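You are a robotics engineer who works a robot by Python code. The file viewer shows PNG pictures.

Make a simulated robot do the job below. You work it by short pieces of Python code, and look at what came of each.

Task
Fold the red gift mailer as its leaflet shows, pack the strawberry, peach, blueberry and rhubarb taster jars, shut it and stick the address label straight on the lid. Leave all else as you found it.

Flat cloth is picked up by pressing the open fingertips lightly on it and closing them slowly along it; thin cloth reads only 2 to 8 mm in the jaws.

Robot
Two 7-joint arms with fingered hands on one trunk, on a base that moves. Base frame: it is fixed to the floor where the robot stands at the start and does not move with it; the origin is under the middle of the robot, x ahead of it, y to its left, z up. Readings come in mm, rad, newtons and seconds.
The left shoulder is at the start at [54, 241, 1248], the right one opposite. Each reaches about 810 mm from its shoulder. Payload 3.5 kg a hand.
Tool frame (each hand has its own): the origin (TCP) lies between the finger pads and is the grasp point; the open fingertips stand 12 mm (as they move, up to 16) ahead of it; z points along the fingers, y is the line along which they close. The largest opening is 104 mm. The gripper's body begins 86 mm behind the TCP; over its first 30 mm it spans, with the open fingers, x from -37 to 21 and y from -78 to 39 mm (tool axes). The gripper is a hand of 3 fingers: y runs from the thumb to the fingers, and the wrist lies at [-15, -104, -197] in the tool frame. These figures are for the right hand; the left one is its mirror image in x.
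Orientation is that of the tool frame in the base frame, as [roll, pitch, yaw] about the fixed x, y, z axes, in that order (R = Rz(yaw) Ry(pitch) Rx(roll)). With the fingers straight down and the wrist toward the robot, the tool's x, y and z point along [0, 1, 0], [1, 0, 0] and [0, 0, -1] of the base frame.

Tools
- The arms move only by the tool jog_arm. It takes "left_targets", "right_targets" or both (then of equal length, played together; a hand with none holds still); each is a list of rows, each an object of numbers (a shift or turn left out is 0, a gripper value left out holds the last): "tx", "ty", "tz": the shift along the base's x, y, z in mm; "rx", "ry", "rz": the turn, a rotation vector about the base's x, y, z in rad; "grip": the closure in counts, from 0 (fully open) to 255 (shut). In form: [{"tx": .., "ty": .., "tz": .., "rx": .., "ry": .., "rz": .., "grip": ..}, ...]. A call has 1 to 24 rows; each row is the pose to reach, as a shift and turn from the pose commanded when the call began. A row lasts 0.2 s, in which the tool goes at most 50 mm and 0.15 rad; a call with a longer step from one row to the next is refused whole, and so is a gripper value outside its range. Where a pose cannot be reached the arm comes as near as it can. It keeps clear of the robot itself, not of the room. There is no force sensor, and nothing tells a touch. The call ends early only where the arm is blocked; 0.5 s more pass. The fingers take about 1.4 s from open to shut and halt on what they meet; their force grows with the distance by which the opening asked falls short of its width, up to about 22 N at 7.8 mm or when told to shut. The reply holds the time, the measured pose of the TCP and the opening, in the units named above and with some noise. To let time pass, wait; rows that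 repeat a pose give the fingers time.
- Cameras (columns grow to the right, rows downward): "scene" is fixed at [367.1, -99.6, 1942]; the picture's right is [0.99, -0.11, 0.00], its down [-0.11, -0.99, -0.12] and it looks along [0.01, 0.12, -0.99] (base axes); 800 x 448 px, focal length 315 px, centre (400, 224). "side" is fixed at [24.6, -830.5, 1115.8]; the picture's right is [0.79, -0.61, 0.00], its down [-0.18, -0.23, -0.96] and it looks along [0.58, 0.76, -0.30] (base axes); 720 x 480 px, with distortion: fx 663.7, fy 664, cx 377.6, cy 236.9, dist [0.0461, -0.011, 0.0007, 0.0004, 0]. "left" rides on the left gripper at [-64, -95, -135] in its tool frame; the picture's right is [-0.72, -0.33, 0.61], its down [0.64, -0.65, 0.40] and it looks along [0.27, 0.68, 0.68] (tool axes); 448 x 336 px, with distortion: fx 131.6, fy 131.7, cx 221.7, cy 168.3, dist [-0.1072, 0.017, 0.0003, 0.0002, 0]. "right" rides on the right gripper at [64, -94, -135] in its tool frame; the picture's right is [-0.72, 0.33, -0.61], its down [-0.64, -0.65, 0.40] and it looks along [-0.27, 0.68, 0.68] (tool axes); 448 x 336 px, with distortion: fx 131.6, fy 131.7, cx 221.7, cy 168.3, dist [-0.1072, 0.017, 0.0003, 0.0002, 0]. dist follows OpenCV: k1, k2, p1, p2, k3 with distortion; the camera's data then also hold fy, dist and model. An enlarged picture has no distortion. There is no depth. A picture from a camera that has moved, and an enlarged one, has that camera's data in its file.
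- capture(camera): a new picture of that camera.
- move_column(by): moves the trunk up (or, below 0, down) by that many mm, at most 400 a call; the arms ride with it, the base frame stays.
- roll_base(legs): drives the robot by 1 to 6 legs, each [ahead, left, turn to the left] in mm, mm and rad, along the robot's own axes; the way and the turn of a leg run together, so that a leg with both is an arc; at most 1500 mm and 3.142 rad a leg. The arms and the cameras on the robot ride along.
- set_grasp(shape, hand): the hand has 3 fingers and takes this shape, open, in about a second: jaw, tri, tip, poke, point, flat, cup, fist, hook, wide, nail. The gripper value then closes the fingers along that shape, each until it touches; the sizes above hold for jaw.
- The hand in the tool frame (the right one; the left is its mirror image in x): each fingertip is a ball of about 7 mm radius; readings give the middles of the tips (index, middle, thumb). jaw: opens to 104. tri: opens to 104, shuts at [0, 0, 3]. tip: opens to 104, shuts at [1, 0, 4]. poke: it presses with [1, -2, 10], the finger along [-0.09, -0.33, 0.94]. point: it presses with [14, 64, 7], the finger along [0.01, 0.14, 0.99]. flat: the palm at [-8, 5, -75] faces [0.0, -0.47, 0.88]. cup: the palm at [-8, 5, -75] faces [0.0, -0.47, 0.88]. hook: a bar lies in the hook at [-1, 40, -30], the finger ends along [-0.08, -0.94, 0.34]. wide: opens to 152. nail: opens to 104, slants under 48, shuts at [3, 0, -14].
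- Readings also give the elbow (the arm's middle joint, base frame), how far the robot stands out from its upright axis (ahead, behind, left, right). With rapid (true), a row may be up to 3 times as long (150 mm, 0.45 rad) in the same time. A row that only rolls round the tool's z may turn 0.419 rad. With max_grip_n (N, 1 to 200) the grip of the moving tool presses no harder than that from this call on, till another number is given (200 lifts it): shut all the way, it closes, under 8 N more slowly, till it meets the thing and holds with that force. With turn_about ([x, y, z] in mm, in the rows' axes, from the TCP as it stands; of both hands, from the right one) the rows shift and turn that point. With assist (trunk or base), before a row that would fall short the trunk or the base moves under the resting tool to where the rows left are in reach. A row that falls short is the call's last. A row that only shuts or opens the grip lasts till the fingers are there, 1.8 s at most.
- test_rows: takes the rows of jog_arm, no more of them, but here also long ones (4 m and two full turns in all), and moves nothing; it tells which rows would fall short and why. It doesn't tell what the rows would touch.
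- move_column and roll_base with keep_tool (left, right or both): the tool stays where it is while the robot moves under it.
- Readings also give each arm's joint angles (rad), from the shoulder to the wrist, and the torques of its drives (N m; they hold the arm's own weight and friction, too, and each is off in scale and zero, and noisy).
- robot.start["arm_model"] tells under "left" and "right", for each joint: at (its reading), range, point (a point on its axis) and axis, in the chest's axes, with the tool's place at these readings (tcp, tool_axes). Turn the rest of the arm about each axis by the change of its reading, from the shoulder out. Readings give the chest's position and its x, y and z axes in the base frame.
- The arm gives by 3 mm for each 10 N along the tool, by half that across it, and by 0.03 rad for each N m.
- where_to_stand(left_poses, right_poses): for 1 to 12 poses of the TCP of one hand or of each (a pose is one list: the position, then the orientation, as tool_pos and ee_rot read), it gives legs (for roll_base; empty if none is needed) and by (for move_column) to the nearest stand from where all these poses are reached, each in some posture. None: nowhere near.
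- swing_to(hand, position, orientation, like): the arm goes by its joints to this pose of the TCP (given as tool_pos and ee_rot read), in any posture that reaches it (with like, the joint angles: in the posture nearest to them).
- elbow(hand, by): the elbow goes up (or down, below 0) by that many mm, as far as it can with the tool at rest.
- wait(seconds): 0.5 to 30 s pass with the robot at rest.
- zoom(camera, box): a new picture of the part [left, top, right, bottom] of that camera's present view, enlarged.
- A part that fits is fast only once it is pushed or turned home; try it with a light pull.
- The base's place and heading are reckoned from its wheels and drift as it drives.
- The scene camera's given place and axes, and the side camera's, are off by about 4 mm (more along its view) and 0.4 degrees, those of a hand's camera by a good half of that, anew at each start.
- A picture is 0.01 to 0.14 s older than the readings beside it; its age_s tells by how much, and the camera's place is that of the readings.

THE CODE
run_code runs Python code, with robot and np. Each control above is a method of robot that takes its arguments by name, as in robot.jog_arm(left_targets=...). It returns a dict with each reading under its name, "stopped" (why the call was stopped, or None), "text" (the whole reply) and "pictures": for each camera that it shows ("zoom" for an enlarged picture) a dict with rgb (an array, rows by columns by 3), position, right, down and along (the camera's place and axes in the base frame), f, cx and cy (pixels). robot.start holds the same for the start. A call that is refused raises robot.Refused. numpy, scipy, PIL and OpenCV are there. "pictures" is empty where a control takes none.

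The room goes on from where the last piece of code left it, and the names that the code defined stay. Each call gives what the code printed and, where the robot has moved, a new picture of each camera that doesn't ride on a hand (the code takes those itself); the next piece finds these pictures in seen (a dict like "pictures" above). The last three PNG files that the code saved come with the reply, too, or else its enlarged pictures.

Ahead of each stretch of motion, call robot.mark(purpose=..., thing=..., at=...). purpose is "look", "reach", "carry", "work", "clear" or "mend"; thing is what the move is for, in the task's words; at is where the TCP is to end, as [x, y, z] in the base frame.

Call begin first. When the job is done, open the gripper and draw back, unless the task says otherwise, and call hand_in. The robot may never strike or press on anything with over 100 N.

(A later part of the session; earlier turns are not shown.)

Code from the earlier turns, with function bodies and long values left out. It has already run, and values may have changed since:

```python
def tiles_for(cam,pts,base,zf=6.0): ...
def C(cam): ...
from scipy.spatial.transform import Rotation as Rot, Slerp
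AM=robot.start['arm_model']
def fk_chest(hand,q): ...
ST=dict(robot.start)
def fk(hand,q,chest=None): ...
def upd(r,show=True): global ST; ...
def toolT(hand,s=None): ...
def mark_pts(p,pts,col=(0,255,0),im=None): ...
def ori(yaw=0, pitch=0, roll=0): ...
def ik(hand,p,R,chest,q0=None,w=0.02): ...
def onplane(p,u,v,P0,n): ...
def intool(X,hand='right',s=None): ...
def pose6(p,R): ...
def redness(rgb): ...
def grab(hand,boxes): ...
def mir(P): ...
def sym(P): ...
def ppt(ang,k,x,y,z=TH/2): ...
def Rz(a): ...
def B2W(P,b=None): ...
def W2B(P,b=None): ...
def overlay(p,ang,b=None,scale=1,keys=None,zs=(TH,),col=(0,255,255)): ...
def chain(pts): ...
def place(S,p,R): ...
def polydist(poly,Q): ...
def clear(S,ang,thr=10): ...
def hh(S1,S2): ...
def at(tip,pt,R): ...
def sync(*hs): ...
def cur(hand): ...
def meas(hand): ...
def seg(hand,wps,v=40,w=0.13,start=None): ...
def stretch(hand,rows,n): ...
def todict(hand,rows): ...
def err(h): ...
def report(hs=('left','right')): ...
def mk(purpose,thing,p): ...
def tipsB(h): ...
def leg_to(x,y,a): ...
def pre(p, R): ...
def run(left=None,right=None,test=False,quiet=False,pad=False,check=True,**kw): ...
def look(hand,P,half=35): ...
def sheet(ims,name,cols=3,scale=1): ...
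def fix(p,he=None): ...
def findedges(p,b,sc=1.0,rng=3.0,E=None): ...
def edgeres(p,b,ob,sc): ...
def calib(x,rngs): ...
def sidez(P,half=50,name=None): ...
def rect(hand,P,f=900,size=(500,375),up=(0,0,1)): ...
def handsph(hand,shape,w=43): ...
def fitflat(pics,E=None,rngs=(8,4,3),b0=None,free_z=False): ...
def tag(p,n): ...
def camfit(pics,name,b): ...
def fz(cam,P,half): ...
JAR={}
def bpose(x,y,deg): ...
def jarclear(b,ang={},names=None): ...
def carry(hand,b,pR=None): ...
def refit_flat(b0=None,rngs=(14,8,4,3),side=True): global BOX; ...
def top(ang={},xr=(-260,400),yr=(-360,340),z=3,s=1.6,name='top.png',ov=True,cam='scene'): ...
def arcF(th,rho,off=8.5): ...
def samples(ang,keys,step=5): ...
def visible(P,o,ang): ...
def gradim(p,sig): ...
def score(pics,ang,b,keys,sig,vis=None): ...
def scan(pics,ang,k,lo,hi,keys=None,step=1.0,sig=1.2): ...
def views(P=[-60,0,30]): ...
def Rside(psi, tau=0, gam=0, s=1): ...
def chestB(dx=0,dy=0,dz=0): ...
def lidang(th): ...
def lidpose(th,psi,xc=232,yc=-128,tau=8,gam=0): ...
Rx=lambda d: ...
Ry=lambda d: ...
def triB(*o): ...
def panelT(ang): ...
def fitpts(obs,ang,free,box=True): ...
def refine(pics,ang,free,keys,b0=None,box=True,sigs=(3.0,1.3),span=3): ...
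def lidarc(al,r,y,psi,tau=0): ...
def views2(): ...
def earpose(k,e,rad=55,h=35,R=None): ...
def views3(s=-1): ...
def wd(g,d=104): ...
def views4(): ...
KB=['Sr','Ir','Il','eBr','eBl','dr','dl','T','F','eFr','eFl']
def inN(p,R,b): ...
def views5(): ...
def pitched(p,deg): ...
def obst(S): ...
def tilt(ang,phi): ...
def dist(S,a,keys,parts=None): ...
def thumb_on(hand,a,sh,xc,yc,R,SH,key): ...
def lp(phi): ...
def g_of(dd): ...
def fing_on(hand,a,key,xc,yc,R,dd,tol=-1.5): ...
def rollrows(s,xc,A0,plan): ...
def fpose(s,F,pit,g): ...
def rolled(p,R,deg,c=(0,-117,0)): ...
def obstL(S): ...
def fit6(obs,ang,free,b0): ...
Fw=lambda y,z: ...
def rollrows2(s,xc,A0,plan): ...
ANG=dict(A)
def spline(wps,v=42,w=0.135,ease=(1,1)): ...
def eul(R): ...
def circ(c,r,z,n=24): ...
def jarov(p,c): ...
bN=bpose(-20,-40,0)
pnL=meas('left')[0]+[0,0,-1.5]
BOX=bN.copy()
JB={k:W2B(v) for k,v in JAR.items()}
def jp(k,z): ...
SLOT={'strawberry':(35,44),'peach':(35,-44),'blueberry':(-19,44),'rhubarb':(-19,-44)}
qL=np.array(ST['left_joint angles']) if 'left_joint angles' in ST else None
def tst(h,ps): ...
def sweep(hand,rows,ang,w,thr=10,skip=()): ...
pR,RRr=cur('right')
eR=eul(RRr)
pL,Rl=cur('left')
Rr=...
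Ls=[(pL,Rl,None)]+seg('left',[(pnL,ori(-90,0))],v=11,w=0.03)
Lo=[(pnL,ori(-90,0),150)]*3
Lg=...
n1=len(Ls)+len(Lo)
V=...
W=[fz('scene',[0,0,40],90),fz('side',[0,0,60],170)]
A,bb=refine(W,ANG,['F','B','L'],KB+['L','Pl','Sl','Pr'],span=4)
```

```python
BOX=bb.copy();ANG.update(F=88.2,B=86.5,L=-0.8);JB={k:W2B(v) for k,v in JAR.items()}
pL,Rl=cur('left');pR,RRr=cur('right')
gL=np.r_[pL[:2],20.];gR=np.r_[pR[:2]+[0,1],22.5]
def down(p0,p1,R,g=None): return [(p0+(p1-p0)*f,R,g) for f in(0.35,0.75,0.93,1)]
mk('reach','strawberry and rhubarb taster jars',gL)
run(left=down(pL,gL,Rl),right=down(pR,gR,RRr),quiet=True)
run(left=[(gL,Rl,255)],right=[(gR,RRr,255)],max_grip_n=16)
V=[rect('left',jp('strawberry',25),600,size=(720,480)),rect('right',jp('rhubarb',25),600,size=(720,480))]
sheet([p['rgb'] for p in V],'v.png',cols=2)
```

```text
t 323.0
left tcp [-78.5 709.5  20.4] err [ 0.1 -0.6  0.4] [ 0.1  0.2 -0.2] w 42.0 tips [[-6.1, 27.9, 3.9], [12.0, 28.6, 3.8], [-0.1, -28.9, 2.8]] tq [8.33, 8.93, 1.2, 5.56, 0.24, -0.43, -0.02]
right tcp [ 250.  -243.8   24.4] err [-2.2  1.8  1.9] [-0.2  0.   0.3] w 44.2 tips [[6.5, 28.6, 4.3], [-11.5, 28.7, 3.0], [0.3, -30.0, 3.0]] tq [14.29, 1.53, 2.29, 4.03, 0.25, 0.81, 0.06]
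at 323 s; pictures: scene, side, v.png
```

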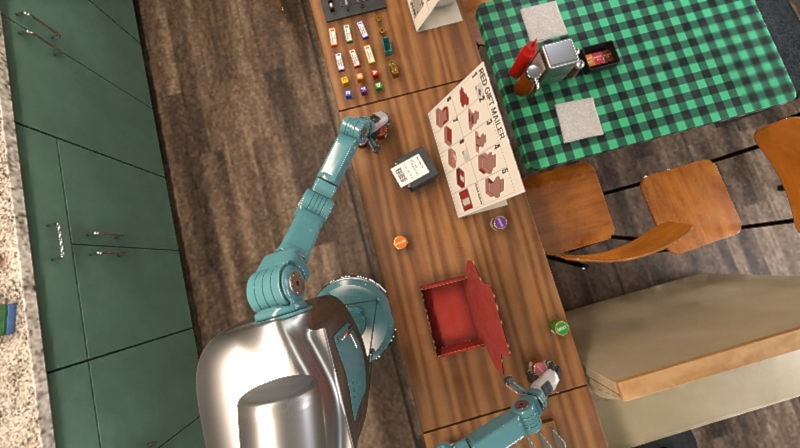

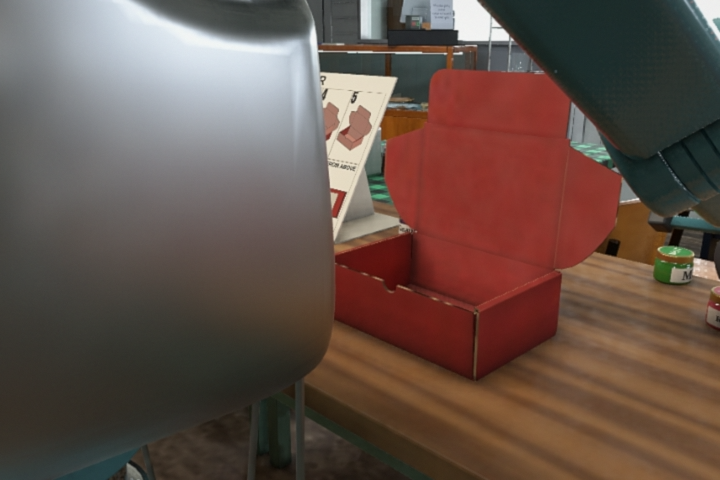

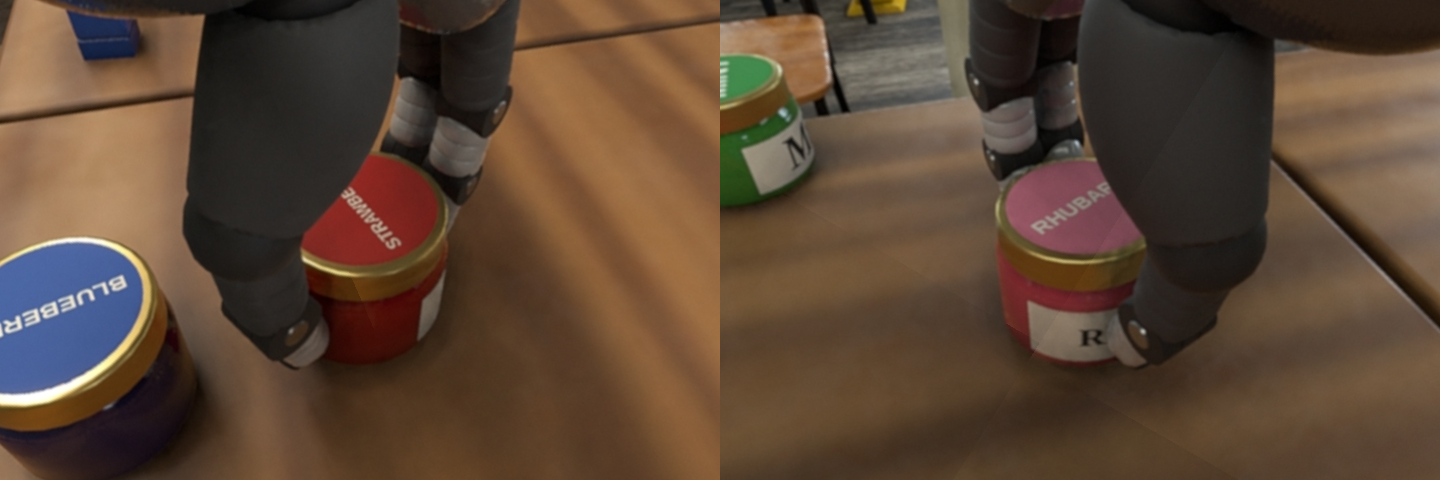

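```python
eL=eul(Rl);eR=eul(RRr)
def slot(k,z): return np.r_[SLOT[k],z].astype(float)
Lg=spline([(gL,eL,None),(gL+[0,-2,55],eL,None),((-76,650,120),(33,0),None),((-70,510,145),(3,0),None),((-50,300,150),(-48,0),None),((-10,110,135),(-86,0),None),(slot('strawberry',112)+[-6,4,0],(-90,0),None),(slot('strawberry',70),(-90,0),None),(slot('strawberry',42),(-90,0),None)],v=44,w=0.14)
Rr=spline([(gR,eR,None),(gR+[-2,-4,50],eR,None),((215,-275,100),(16,10),None),((110,-305,125),(32,10),None),((0,-255,130),(62,10),None),((-19,-230,130),(75,10),None)],v=35)
print(len(Lg),len(Rr),sweep('left',Lg[3:],ANG,45),sweep('right',Rr[3:],ANG,45))
mk('carry','strawberry taster jar',slot('strawberry',22))
run(left=Lg,right=Rr,pad=True)
V=[rect('left',slot('strawberry',25),450,size=(720,480)),rect('right',[0,0,25],450,size=(720,480)),fz('scene',[0,0,40],90),fz('side',[0,0,60],170)]
sheet([overlay(p,ANG) for p in V],'v.png',cols=2)
```

```text
23 13 {('body', 'L'): -2.5, ('body', 'T'): 2.2, ('body', 'dl'): -5.6} {}
t 328.1
left tcp [35.  44.7 43.6] err [-0.   0.7  1.6] [-0.1 -0.1 -0.1] w 41.7 tips [[-6.1, 27.9, 3.9], [11.2, 28.3, 4.8], [-0.1, -28.9, 2.8]] tq [15.46, -0.64, 2.31, 5.68, 0.83, -0.31, 0.02]
right tcp [ -21.2 -229.8  131.7] err [-2.2  0.2  1.7] [-0.1  0.2 -0.1] w 43.3 tips [[6.5, 28.6, 4.3], [-11.5, 28.7, 3.0], [0.3, -30.0, 3.0]] tq [8.18, 6.4, 5.46, 2.63, 0.7, 0.46, 0.06]
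at 328 s; pictures: scene, side, v.png
```

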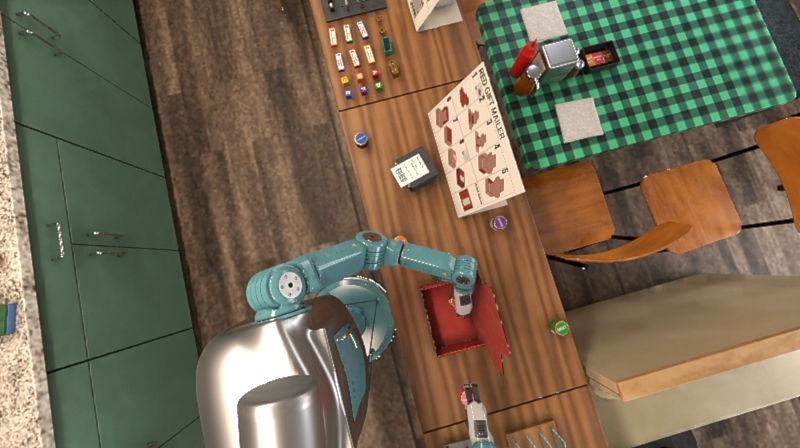

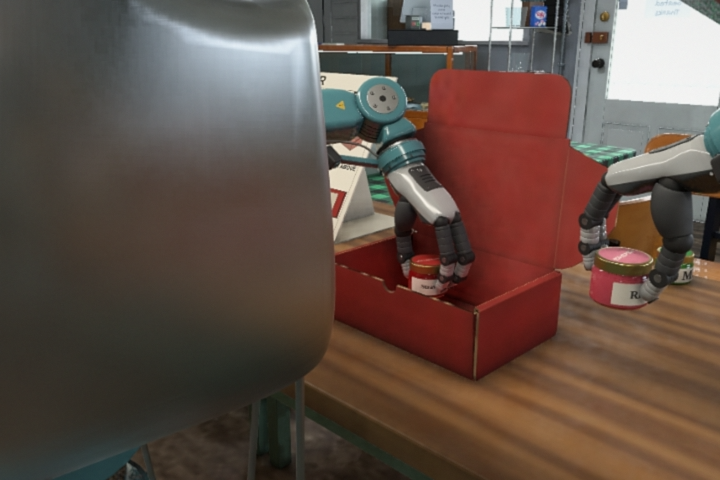

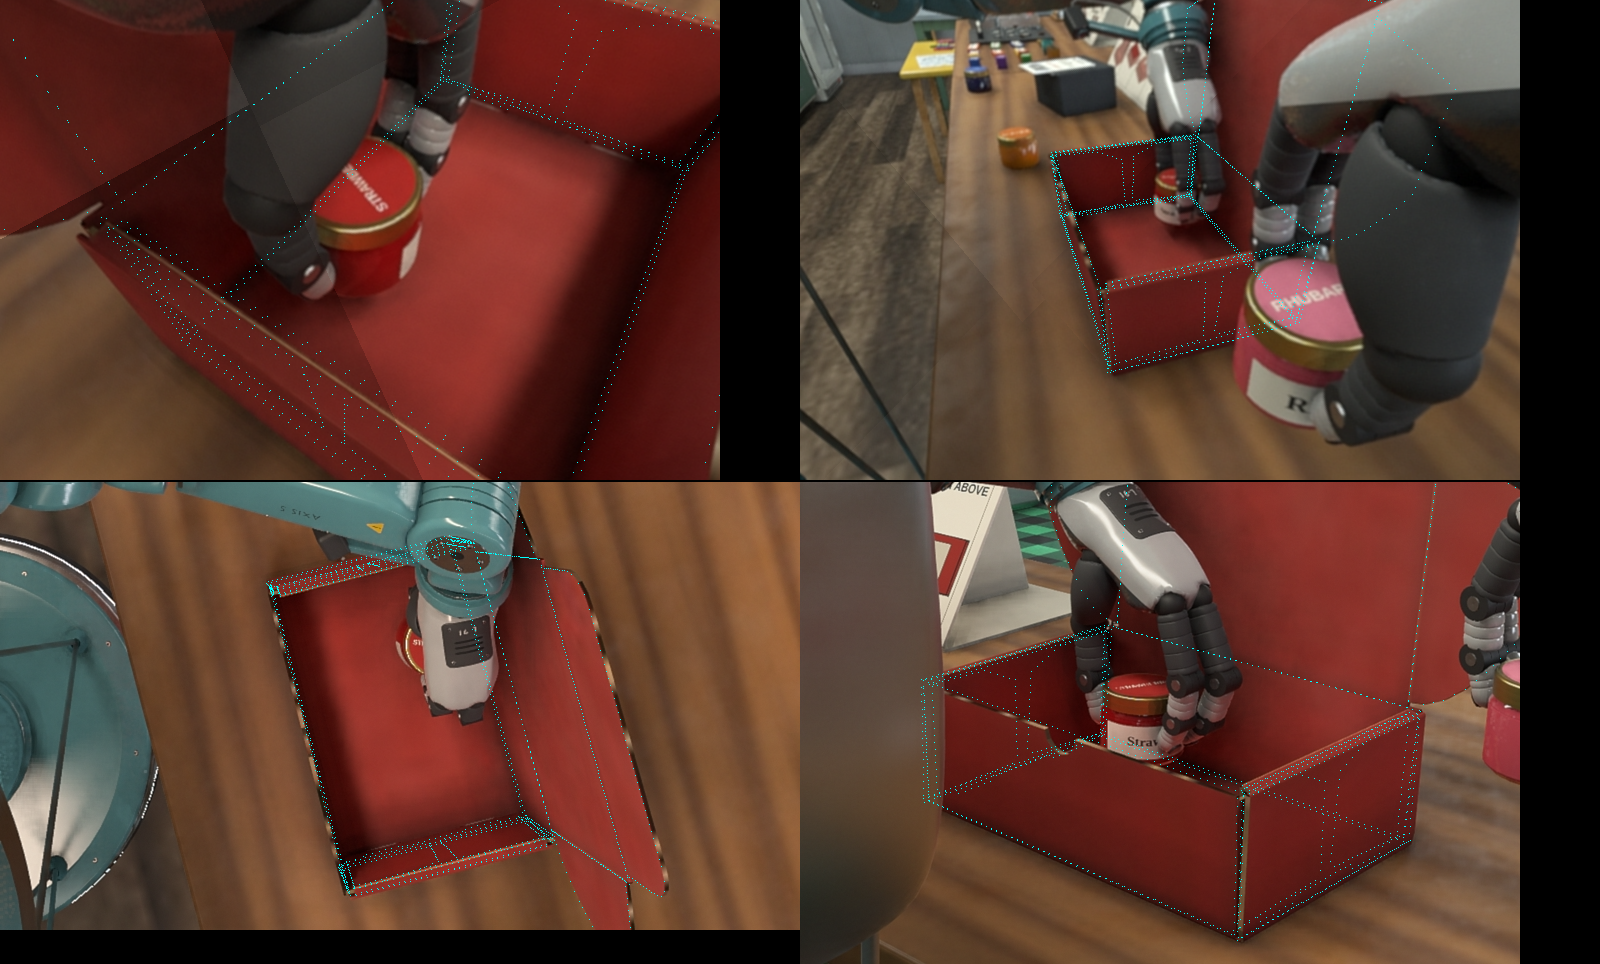

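```python
HS=-80
def setdown(hand,k,z,e,g=92):
    p,R=cur(hand);t=slot(k,z)
    rows=[(p+(t-p)*0.6,Rot.from_rotvec(Rot.from_matrix(ori(*e)@R.T).as_rotvec()*0.7).as_matrix()@R,None),(p+(t-p)*0.9,ori(*e),None),(t,ori(*e),None)]
    run(**{hand:rows},quiet=True);print(k,'down at',meas(hand)[0].round(1))
    robot.mark(purpose='clear',thing=k+' taster jar',at=[float(x) for x in B2W(t).round()])
    run(**{hand:[(t,ori(*e),g)]},quiet=True);print('opening',ST[hand+'_gripper_width'])
setdown('left','strawberry',21.3,(HS,0))
gP=jp('peach',19.5)
Lg=spline([(slot('strawberry',21.3),(HS,0),None),(slot('strawberry',65),(HS,0),None),(slot('strawberry',108)+[-10,14,0],(HS,0),None),((-35,160,122),(-72,0),60),(jp('peach',85)+[6,-14,0],(-62,0),60),(jp('peach',50),(-60,0),60),(gP,(-60,0),60)],v=42)
print(sweep('left',Lg[1:-3],ANG,66))
mk('reach','peach taster jar',gP)
run(left=Lg,quiet=True)
run(left=[(gP,ori(-60,0),255)]);zP=meas('left')[0][2]
V=[rect('left',jp('peach',25),600,size=(720,480)),rect('right',[0,0,25],450,size=(720,480)),fz('scene',[0,0,40],90),fz('side',[0,0,60],170)]
A,bb=refine(V[1:],ANG,['L'],KB+['L','Pl','Sl','Pr'],span=3)
sheet([V[0]['rgb']]+[overlay(p,A,bb) for p in V[1:]],'v.png',cols=2)
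```

```text
strawberry down at [35.1 44.8 24. ]
opening 65.9
{}
t 335.2
left tcp [-105.6  285.3   20.4] err [1.5 0.9 0.9] [ 0.1 -0.  -0.1] w 43.0 tips [[-6.5, 26.9, 4.1], [11.4, 26.5, 4.4], [0.6, -31.9, 3.4]] tq [5.18, 4.82, 2.84, 4.56, 0.8, -0.42, -0.02]
{'L': -0.9} move [-0.2 -0.3  0. ] -0.2 score 869
at 335 s; pictures: scene, side, v.png
```

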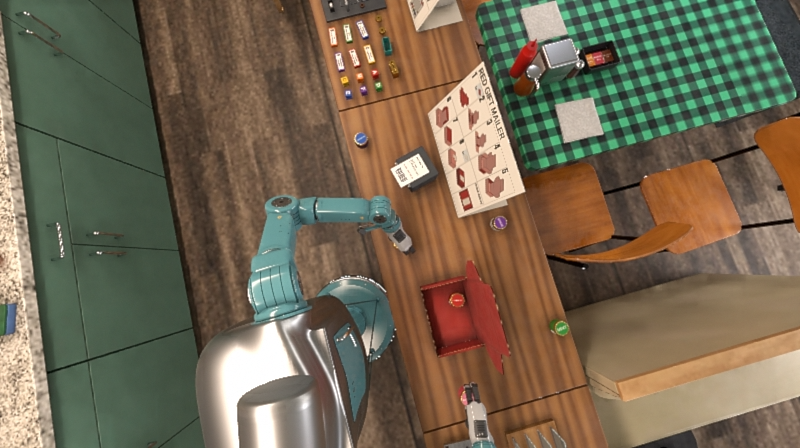

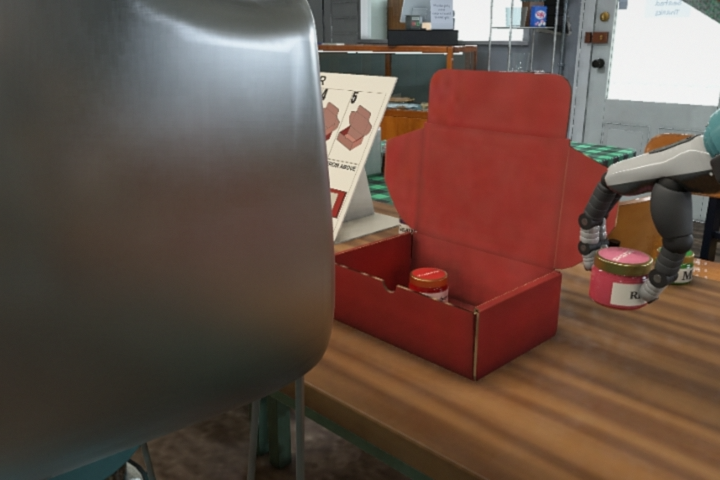

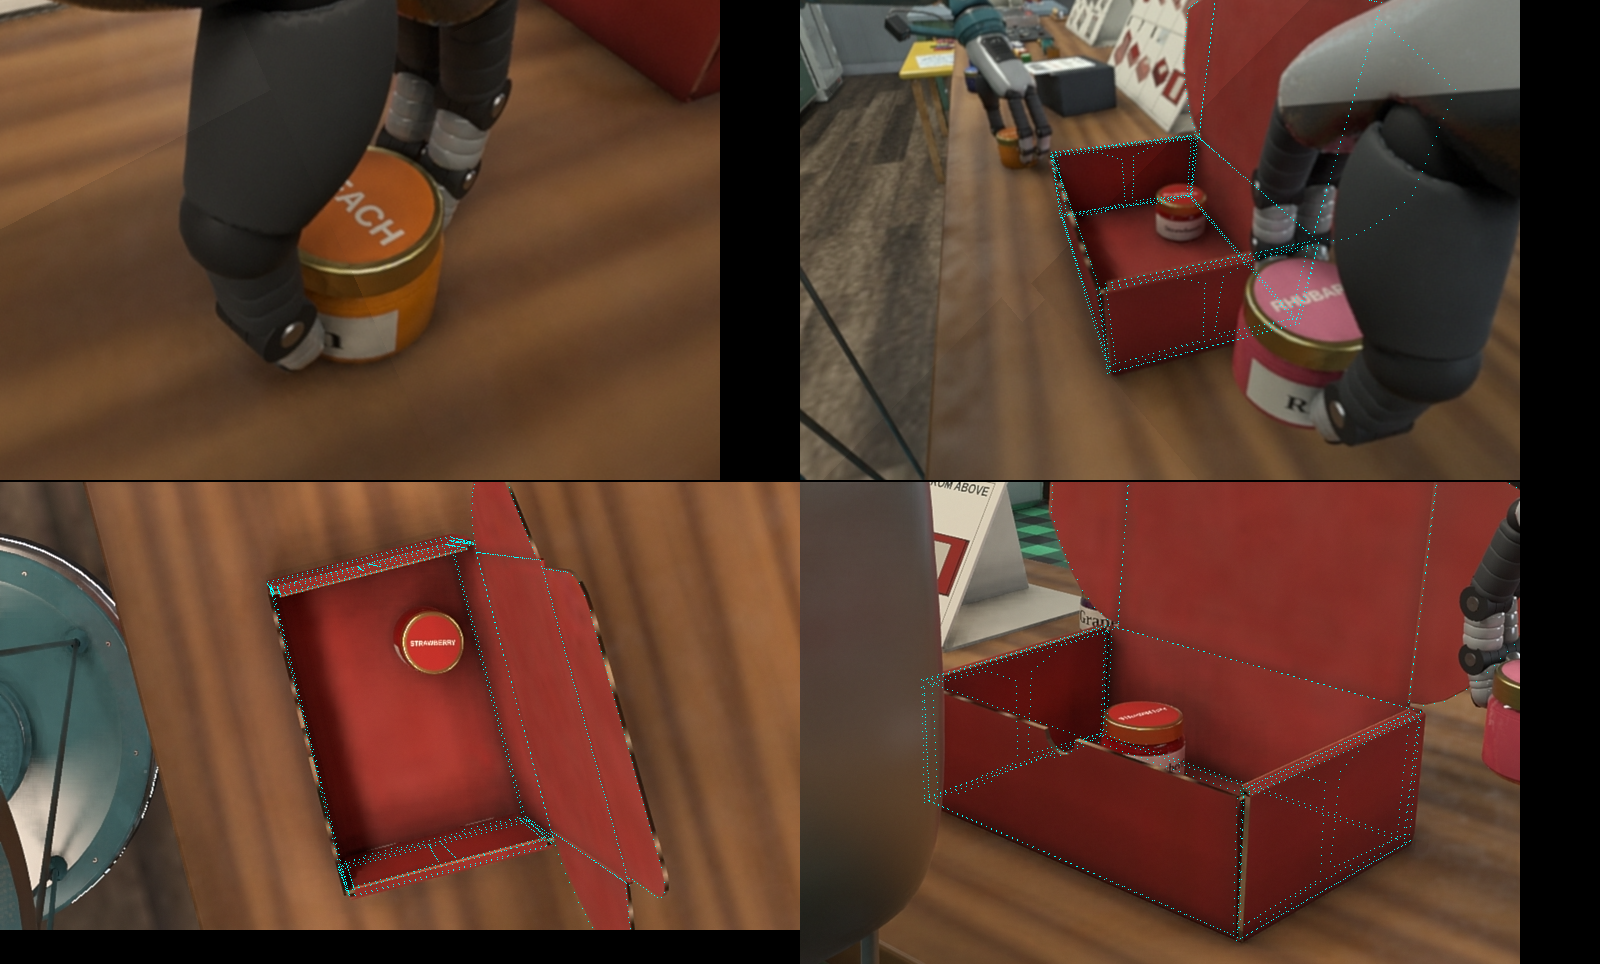

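```python
Lg=spline([(gP,(-60,0),None),(gP+[0,-2,50],(-61,0),None),((-75,215,118),(-68,0),None),((-15,70,128),(-78,0),None),(slot('peach',112)+[-8,12,0],(HS,0),None),(slot('peach',72),(HS,0),None),(slot('peach',42),(HS,0),None)],v=42)
print(sweep('left',Lg[3:],ANG,45))
mk('carry','peach taster jar',slot('peach',22))
run(left=Lg,quiet=True)
setdown('left','peach',21.6,(HS,0))
gB=jp('blueberry',19.8);HB=40
Lg=spline([(slot('peach',21.6),(HS,0),None),(slot('peach',65),(HS,0),None),(slot('peach',110)+[-10,14,0],(HS,0),None),((-50,200,140),(-58,0),60),((-105,440,140),(-10,0),60),((-128,640,110),(28,0),60),(jp('blueberry',62),(HB-6,0),60),(gB,(HB-6,0),60)],v=45,w=0.14)
print(sweep('left',Lg[2:-3],ANG,66),len(Lg))
k=int(np.argmin([abs(r[0][1]-470) for r in Lg]))+1
mk('reach','blueberry taster jar',gB)
run(left=Lg[:k],quiet=True)
LP=np.array([-40,530,62.])
LV1=[rect('left',LP,650,size=(800,560))]
run(left=Lg[k:],quiet=True)
run(left=[(gB,ori(HB-6,0),255)])
LV1+=[rect('left',LP,450,size=(800,560))]
LS=fz('scene',LP+[30,0,0],40)
sheet([p['rgb'] for p in LV1]+[LS['rgb'],rect('left',jp('blueberry',25),600,size=(720,480))['rgb']],'v.png',cols=2)
```

```text
{('body', 'L'): 8.9, ('body', 'T'): 9.7, ('index', 'Pr'): 9.6, ('index', 'Ir'): 8.5}
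peach down at [ 34.1 -42.4  23.7]
opening 66.1
{} 23
t 348.3
left tcp [-156.7  692.4   22.9] err [-0.7 -0.6  3.1] [-0.2  0.2  0. ] w 42.2 tips [[-6.0, 28.3, 4.8], [10.4, 27.9, 3.6], [0.0, -30.0, 2.5]] tq [3.76, 8.9, 1.95, 5.79, 0.31, -0.6, -0.04]
at 348 s; pictures: scene, side, v.png
```

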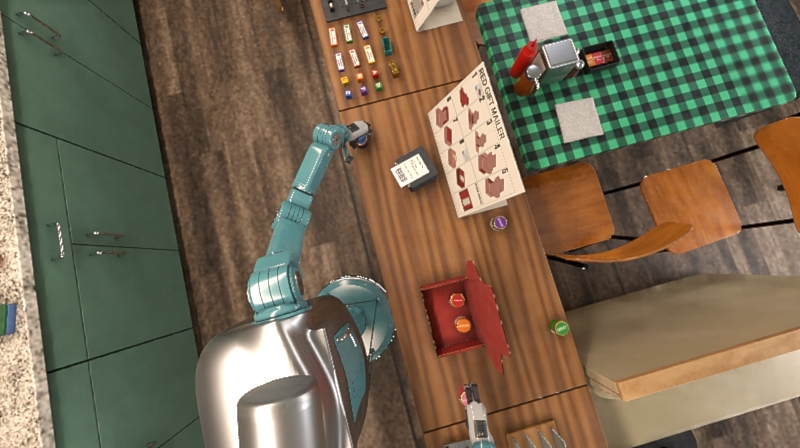

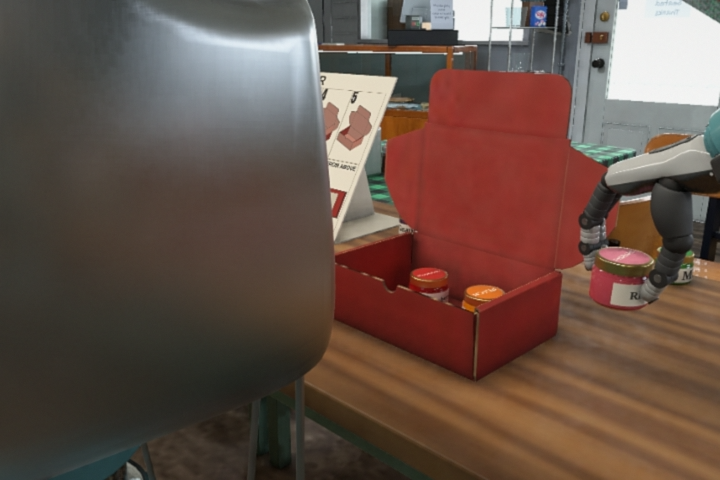

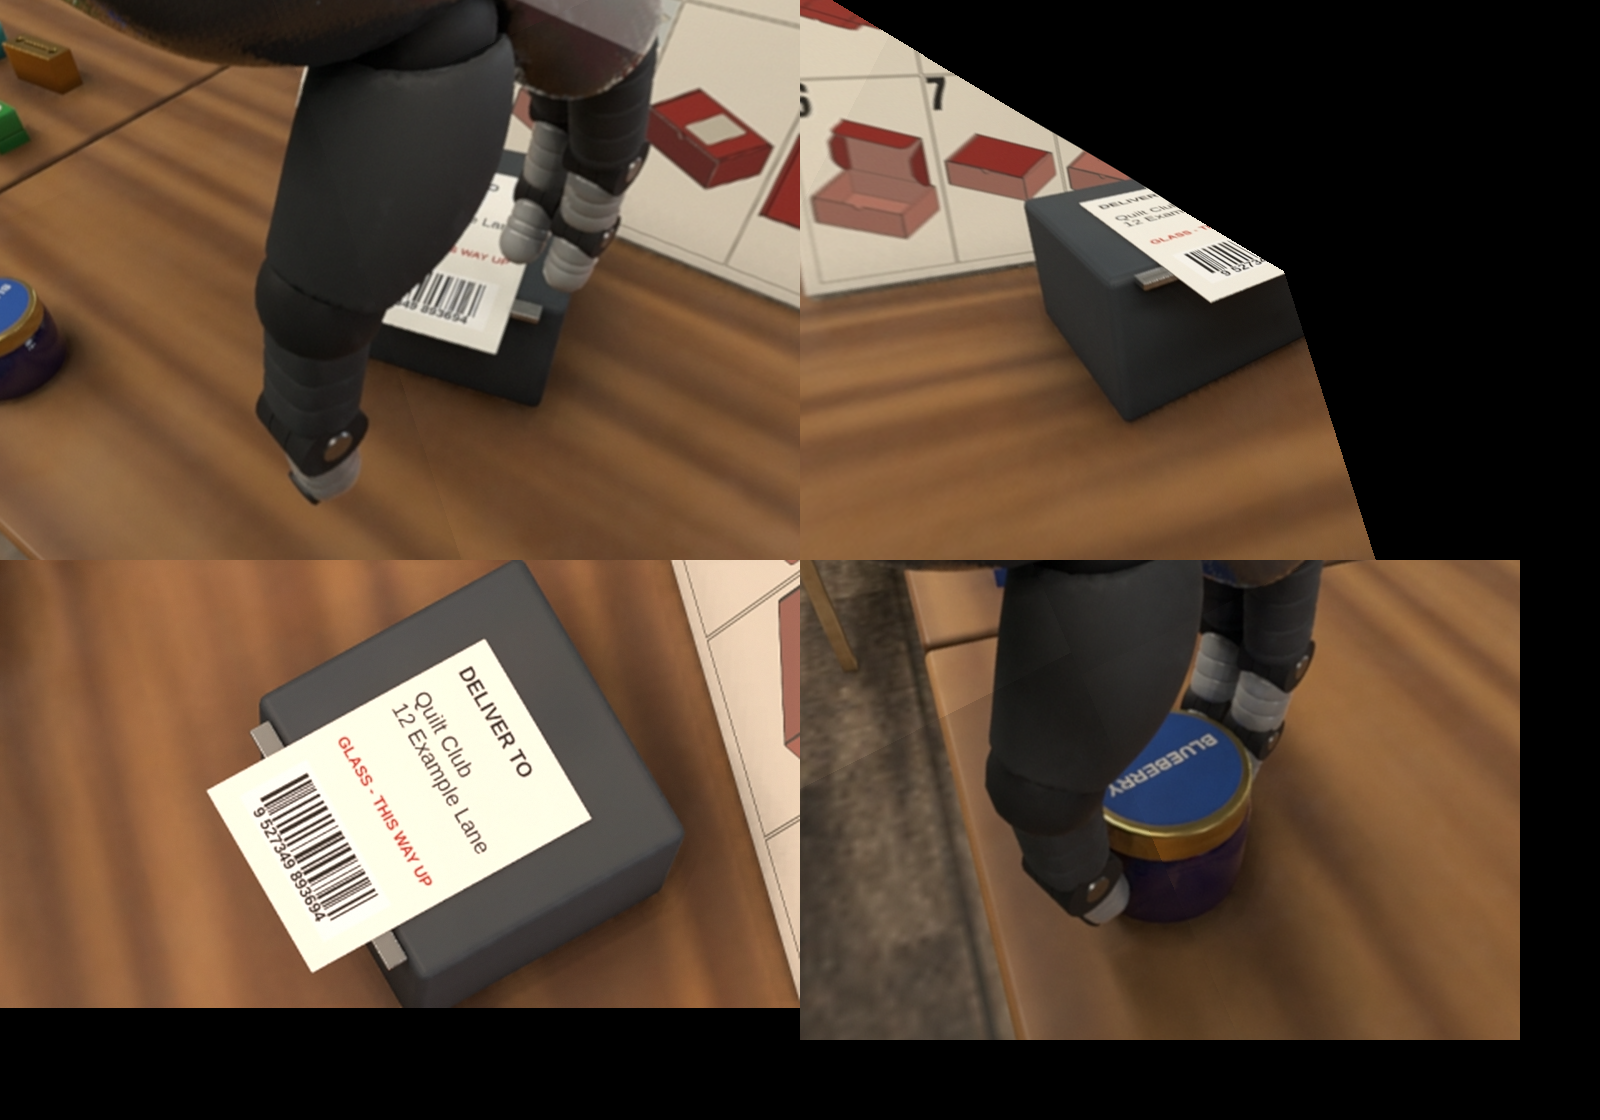

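```python
SLOT['blueberry']=(-22,44);SLOT['rhubarb']=(-22,-44)
Lg=spline([(gB,(HB-6,0),None),(gB+[0,-2,55],(HB-6,0),None),((-140,630,115),(26,0),None),((-115,460,135),(-8,0),None),((-70,230,138),(-60,0),None),(slot('blueberry',115)+[-3,14,0],(-88,0),None),(slot('blueberry',76),(-90,0),None),(slot('blueberry',50),(-90,0),None)],v=44,w=0.14)
print(sweep('left',Lg[3:],ANG,45))
mk('carry','blueberry taster jar',slot('blueberry',24))
run(left=Lg,quiet=True)
setdown('left','blueberry',24,(-90,0))
pR,RRr=cur('right')
pW=np.array([-15,225,150.])
Lg=spline([(slot('blueberry',24),(-90,0),None),(slot('blueberry',68),(-90,0),None),(slot('blueberry',112)+[0,14,0],(-88,2),None),(pW,(-60,25),110)],v=40)
Rg=spline([(pR,eul(RRr),None),(slot('rhubarb',122)+[0,-40,0],(87,10),None),(slot('rhubarb',90)+[0,-2,0],(90,10),None),(slot('rhubarb',52),(90,10),None)],v=36)
Rg=[(pR,RRr,None)]*3+Rg
for (a,Ra,_),(b,Rb,_) in zip(Lg+[Lg[-1]]*9,Rg): print(hh(place(handsph('left','jaw',66),a,Ra),place(handsph('right','jaw',45),b,Rb))[0],end=' ')
print(sweep('right',Rg,ANG,45),sweep('left',Lg[2:],ANG,66))
mk('carry','rhubarb taster jar',slot('rhubarb',26))
run(left=Lg,right=Rg,pad=True)
V=[rect('left',[0,0,25],450,size=(720,480)),rect('right',slot('rhubarb',25),450,size=(720,480)),fz('scene',[0,0,40],90),fz('side',[0,0,60],170)]
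sheet([p['rgb'] for p in V],'v.png',cols=2)
```

```text
{}
blueberry down at [-22.4  43.8  24. ]
opening 66.4
181 173 183 198 196 196 197 193 183 185 189 {} {}
t 357.8
left tcp [-14.9 225.5 151.3] err [0.1 0.5 1.3] [-0.3 -0.  -0.2] w 58.8 tips [[-6.2, 36.0, 4.4], [11.1, 36.7, 4.5], [0.3, -38.1, 2.5]] tq [8.84, 4.45, 2.26, 4.91, 0.92, -0.42, 0.06]
right tcp [-22.4 -42.6  53.4] err [-0.4  1.4  1.4] [-0.2  0.2 -0.1] w 43.7 tips [[4.9, 29.4, 3.8], [-9.6, 29.2, 3.0], [0.3, -30.0, 3.0]] tq [10.11, 0.32, 4.24, 4.12, 0.62, 0.49, 0.09]
at 358 s; pictures: scene, side, v.png
```

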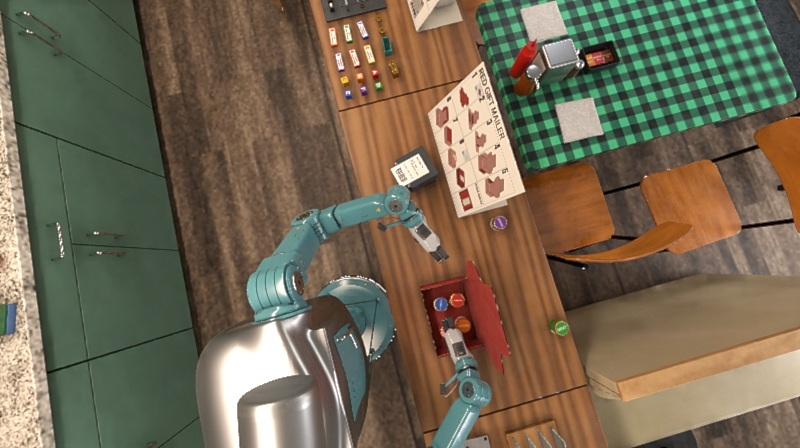

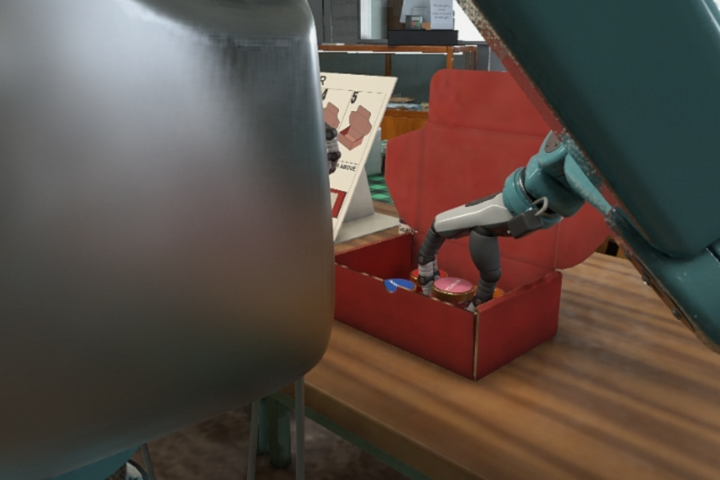

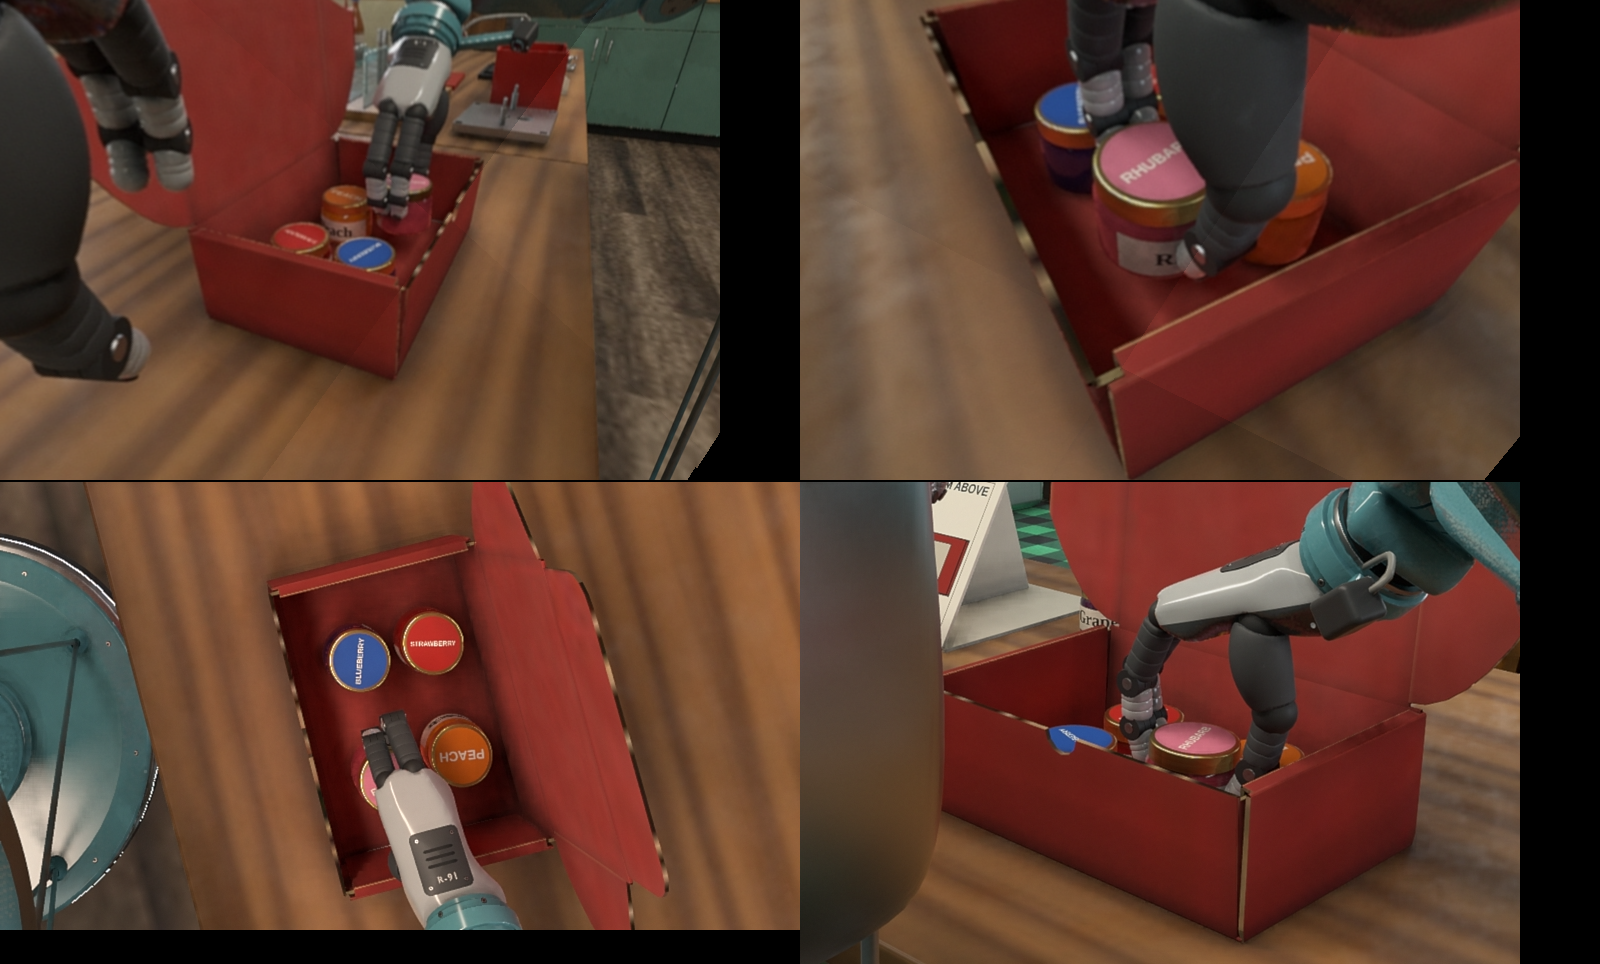

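```python
SLOT['rhubarb']=(-22,-41)
setdown('right','rhubarb',25.5,(90,10),g=106)
yT=-50;rT=48;PC=np.array([0,-2,3.])
def tuckpose(T,L,th,r=rT):
    a=dict(ANG,T=T,L=L);R=ori(0,th);return ppt(a,'T',301+r,yT)-R@PC,R,a
pT,RT,_=tuckpose(0,ANG['L'],12)
Rg=spline([(slot('rhubarb',25.5),(90,10),None),(slot('rhubarb',70),(90,10),None),(slot('rhubarb',120),(86,10),None),((-12,-48,225),(46,11),150),((25,-50,302),(14,12),150),((72,-50,324),(1,12),150),(pT+[-4,0,30],(0,12),150),(pT,(0,12),150)],v=42,w=0.14)
print(len(Rg),pT.round(1),sweep('right',Rg[2:],ANG,46))
TP=[(8,5,21),(18,7,29),(30,6,37),(42,4,45),(54,2,52),(66,0,59),(78,-2,66),(90,-4,73),(100,-6,79)]
TR=[tuckpose(T,ANG['L']+l,th) for T,l,th in TP]
for p,R,a in TR: print(p.round(),[c for c in clear(place(handsph('right','jaw',2),p,R),a,10) if c[1]!='T'])
print(run(right=Rg+[(p,R,255) for p,R,a in TR],test=True))
```

```text
rhubarb down at [-23.5 -40.2  29.9]
opening 60.9
16 [ 97.2 -50.  276.7] {}
[ 73. -50. 277.] []
[ 57. -50. 274.] []
[ 51. -50. 270.] []
[ 49. -50. 265.] []
[ 48. -50. 259.] []
[ 48. -50. 251.] []
[ 50. -50. 243.] []
[ 53. -50. 234.] []
[ 57. -50. 226.] []
every row is in reach

True
at 360 s; pictures: scene, side
```

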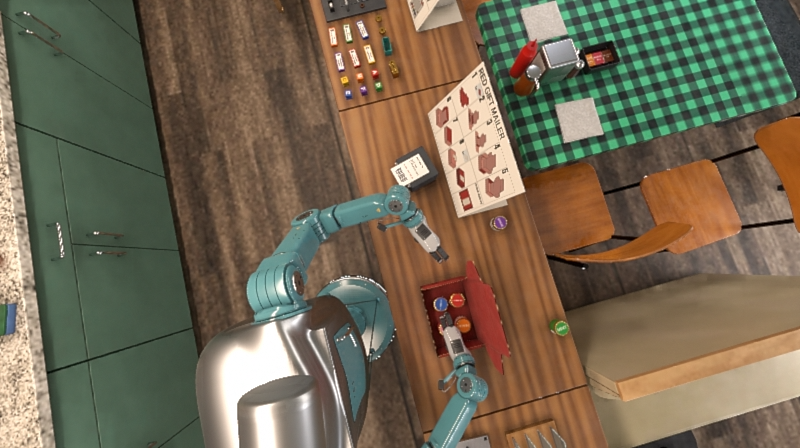

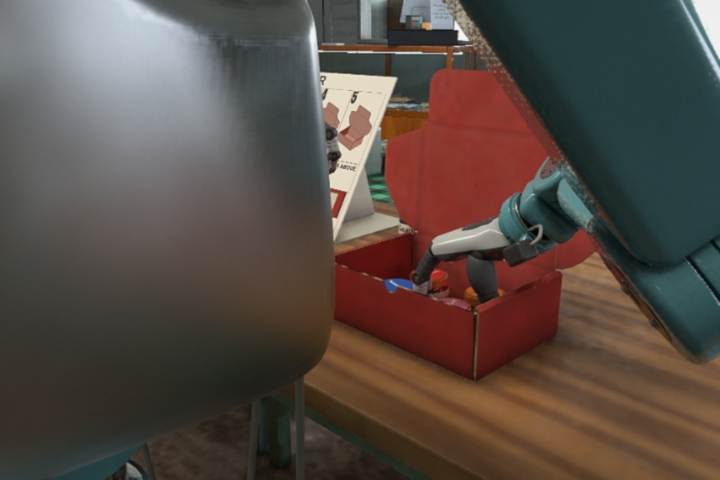

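```python
mk('reach','red gift mailer, tuck flap',pT)
run(right=Rg)
V=[rect('left',[60,0,170],300,size=(720,560)),rect('right',[95,-50,270],450,size=(720,560)),fz('scene',[20,0,40],90),fz('side',[40,0,170],260)]
A,bb=refine(V,ANG,['L','T','dl','dr'],KB+['L','Pl','Sl','Pr'],span=3)
sheet([overlay(p,A,bb) for p in V],'v.png',cols=2)
print(tipsB('right').round(1),W2B(B2W(ppt(A,'T',349,yT),bb)).round(1))
```

```text
t 363.4
right tcp [ 97.4 -49.7 278.6] err [0.2 0.3 1.9] [-0.2 -0.1  0.1] w 43.8 tips [[5.9, 28.4, 3.5], [-10.2, 28.1, 3.8], [-0.2, -29.6, 3.7]] tq [11.97, -0.48, 4.41, 2.57, -0.58, 0.45, 0.12]
{'L': -0.9, 'T': 0.1, 'dl': 1.7, 'dr': 3.5} move [-0.2  0.2  0. ] -0.2 score 1212
[[125.9 -43.8 281.1]
 [125.7 -59.9 280.8]
 [ 69.2 -50.  268.7]] [ 95.8 -50.1 273.3]
at 363 s; pictures: scene, side, v.png
```

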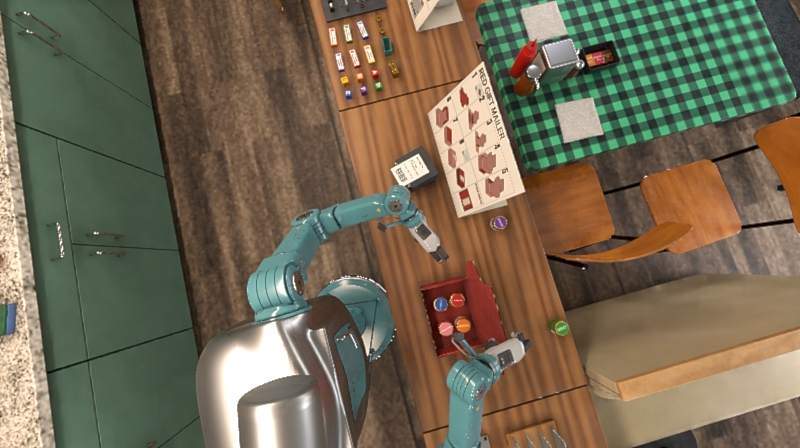

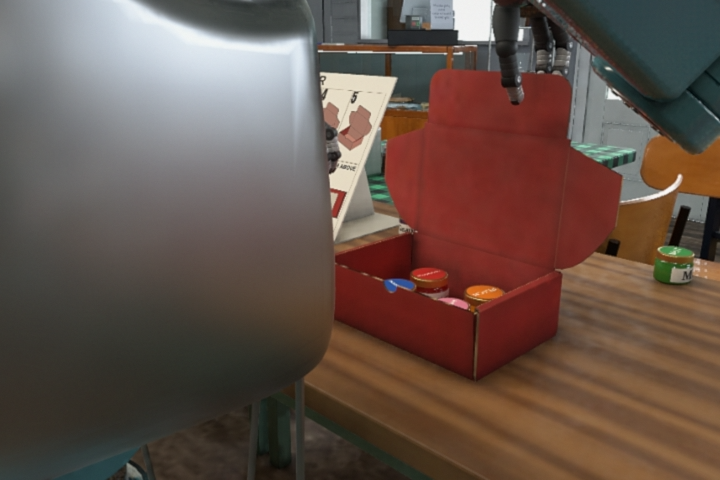

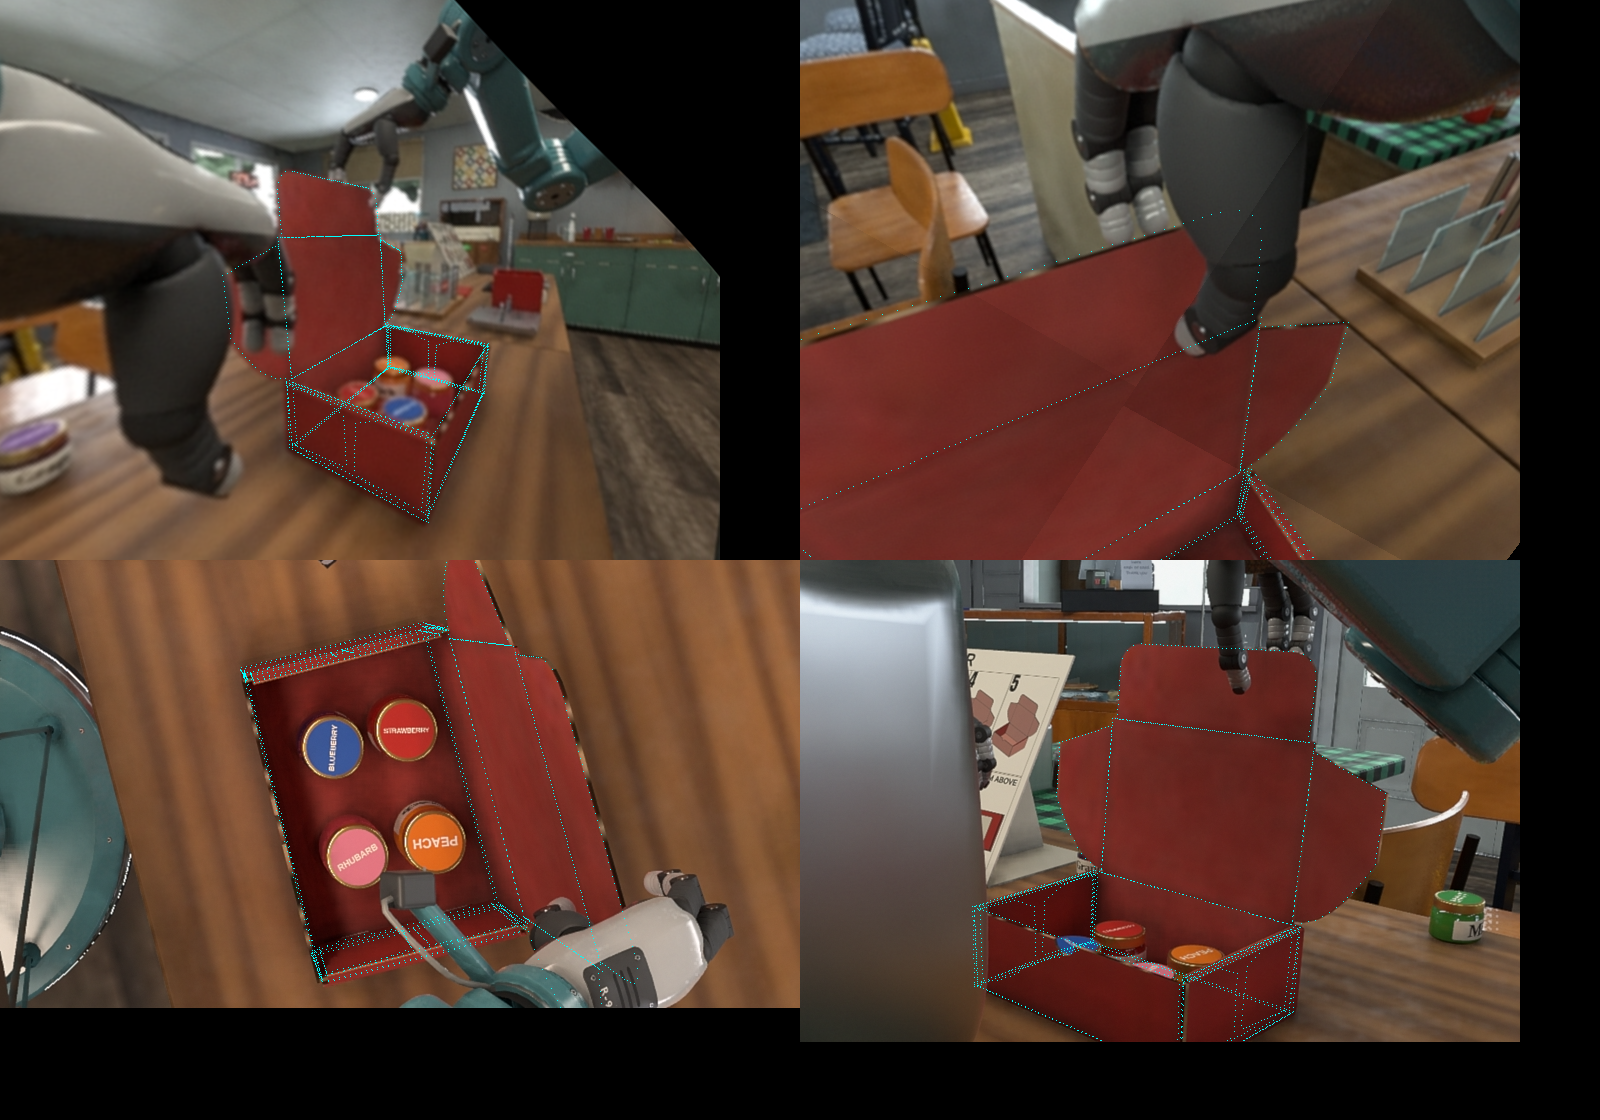

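```python
BOX=bb.copy();ANG.update(dl=1.7,dr=3.3)
TR=[tuckpose(T,ANG['L']+l,th) for T,l,th in TP]
p,R=cur('right')
mk('work','red gift mailer, tuck flap',TR[-1][0])
run(right=[(p,R,255)],max_grip_n=200)
run(right=seg('right',[(q,R_,None) for q,R_,a in TR[:5]],v=16,w=0.145))
def lidviews(): return [rect('left',[50,0,170],300,size=(720,560)),rect('right',[60,0,190],260,size=(720,560)),fz('scene',[20,0,40],90),fz('side',[40,0,170],260)]
V=lidviews()
A,bb=refine([V[0],V[2],V[3]],TR[4][2],['L','T'],KB+['L','Pl','Sl','Pr'],span=5)
sheet([overlay(p,A,bb) for p in V],'v.png',cols=2)
```

```text
t 365.8
right tcp [ 95.9 -48.4 277.2] err [-1.7  1.6  0.5] [-0.2 -0.   0.2] w 0.1 tips [[5.6, 4.9, 2.4], [-11.3, 4.5, 4.3], [0.0, -8.0, 1.6]] tq [12.68, -0.88, 4.85, 2.33, -0.8, 0.47, 0.12]
t 367.6
right tcp [ 43.4 -48.5 268.7] err [-4.9  1.5  9.7] [ 0.5 -0.7  0.5] w 0.2 tips [[2.7, 6.4, 3.2], [-14.4, 5.8, 3.9], [-0.8, -5.8, 2.3]] tq [4.59, 0.95, 0.99, -0.09, 1.4, -0.54, -0.04]
{'L': 6.8, 'T': 29.7} move [ 0.7 -0.4  0. ] -0.3 score 949
at 368 s; pictures: scene, side, v.png
```

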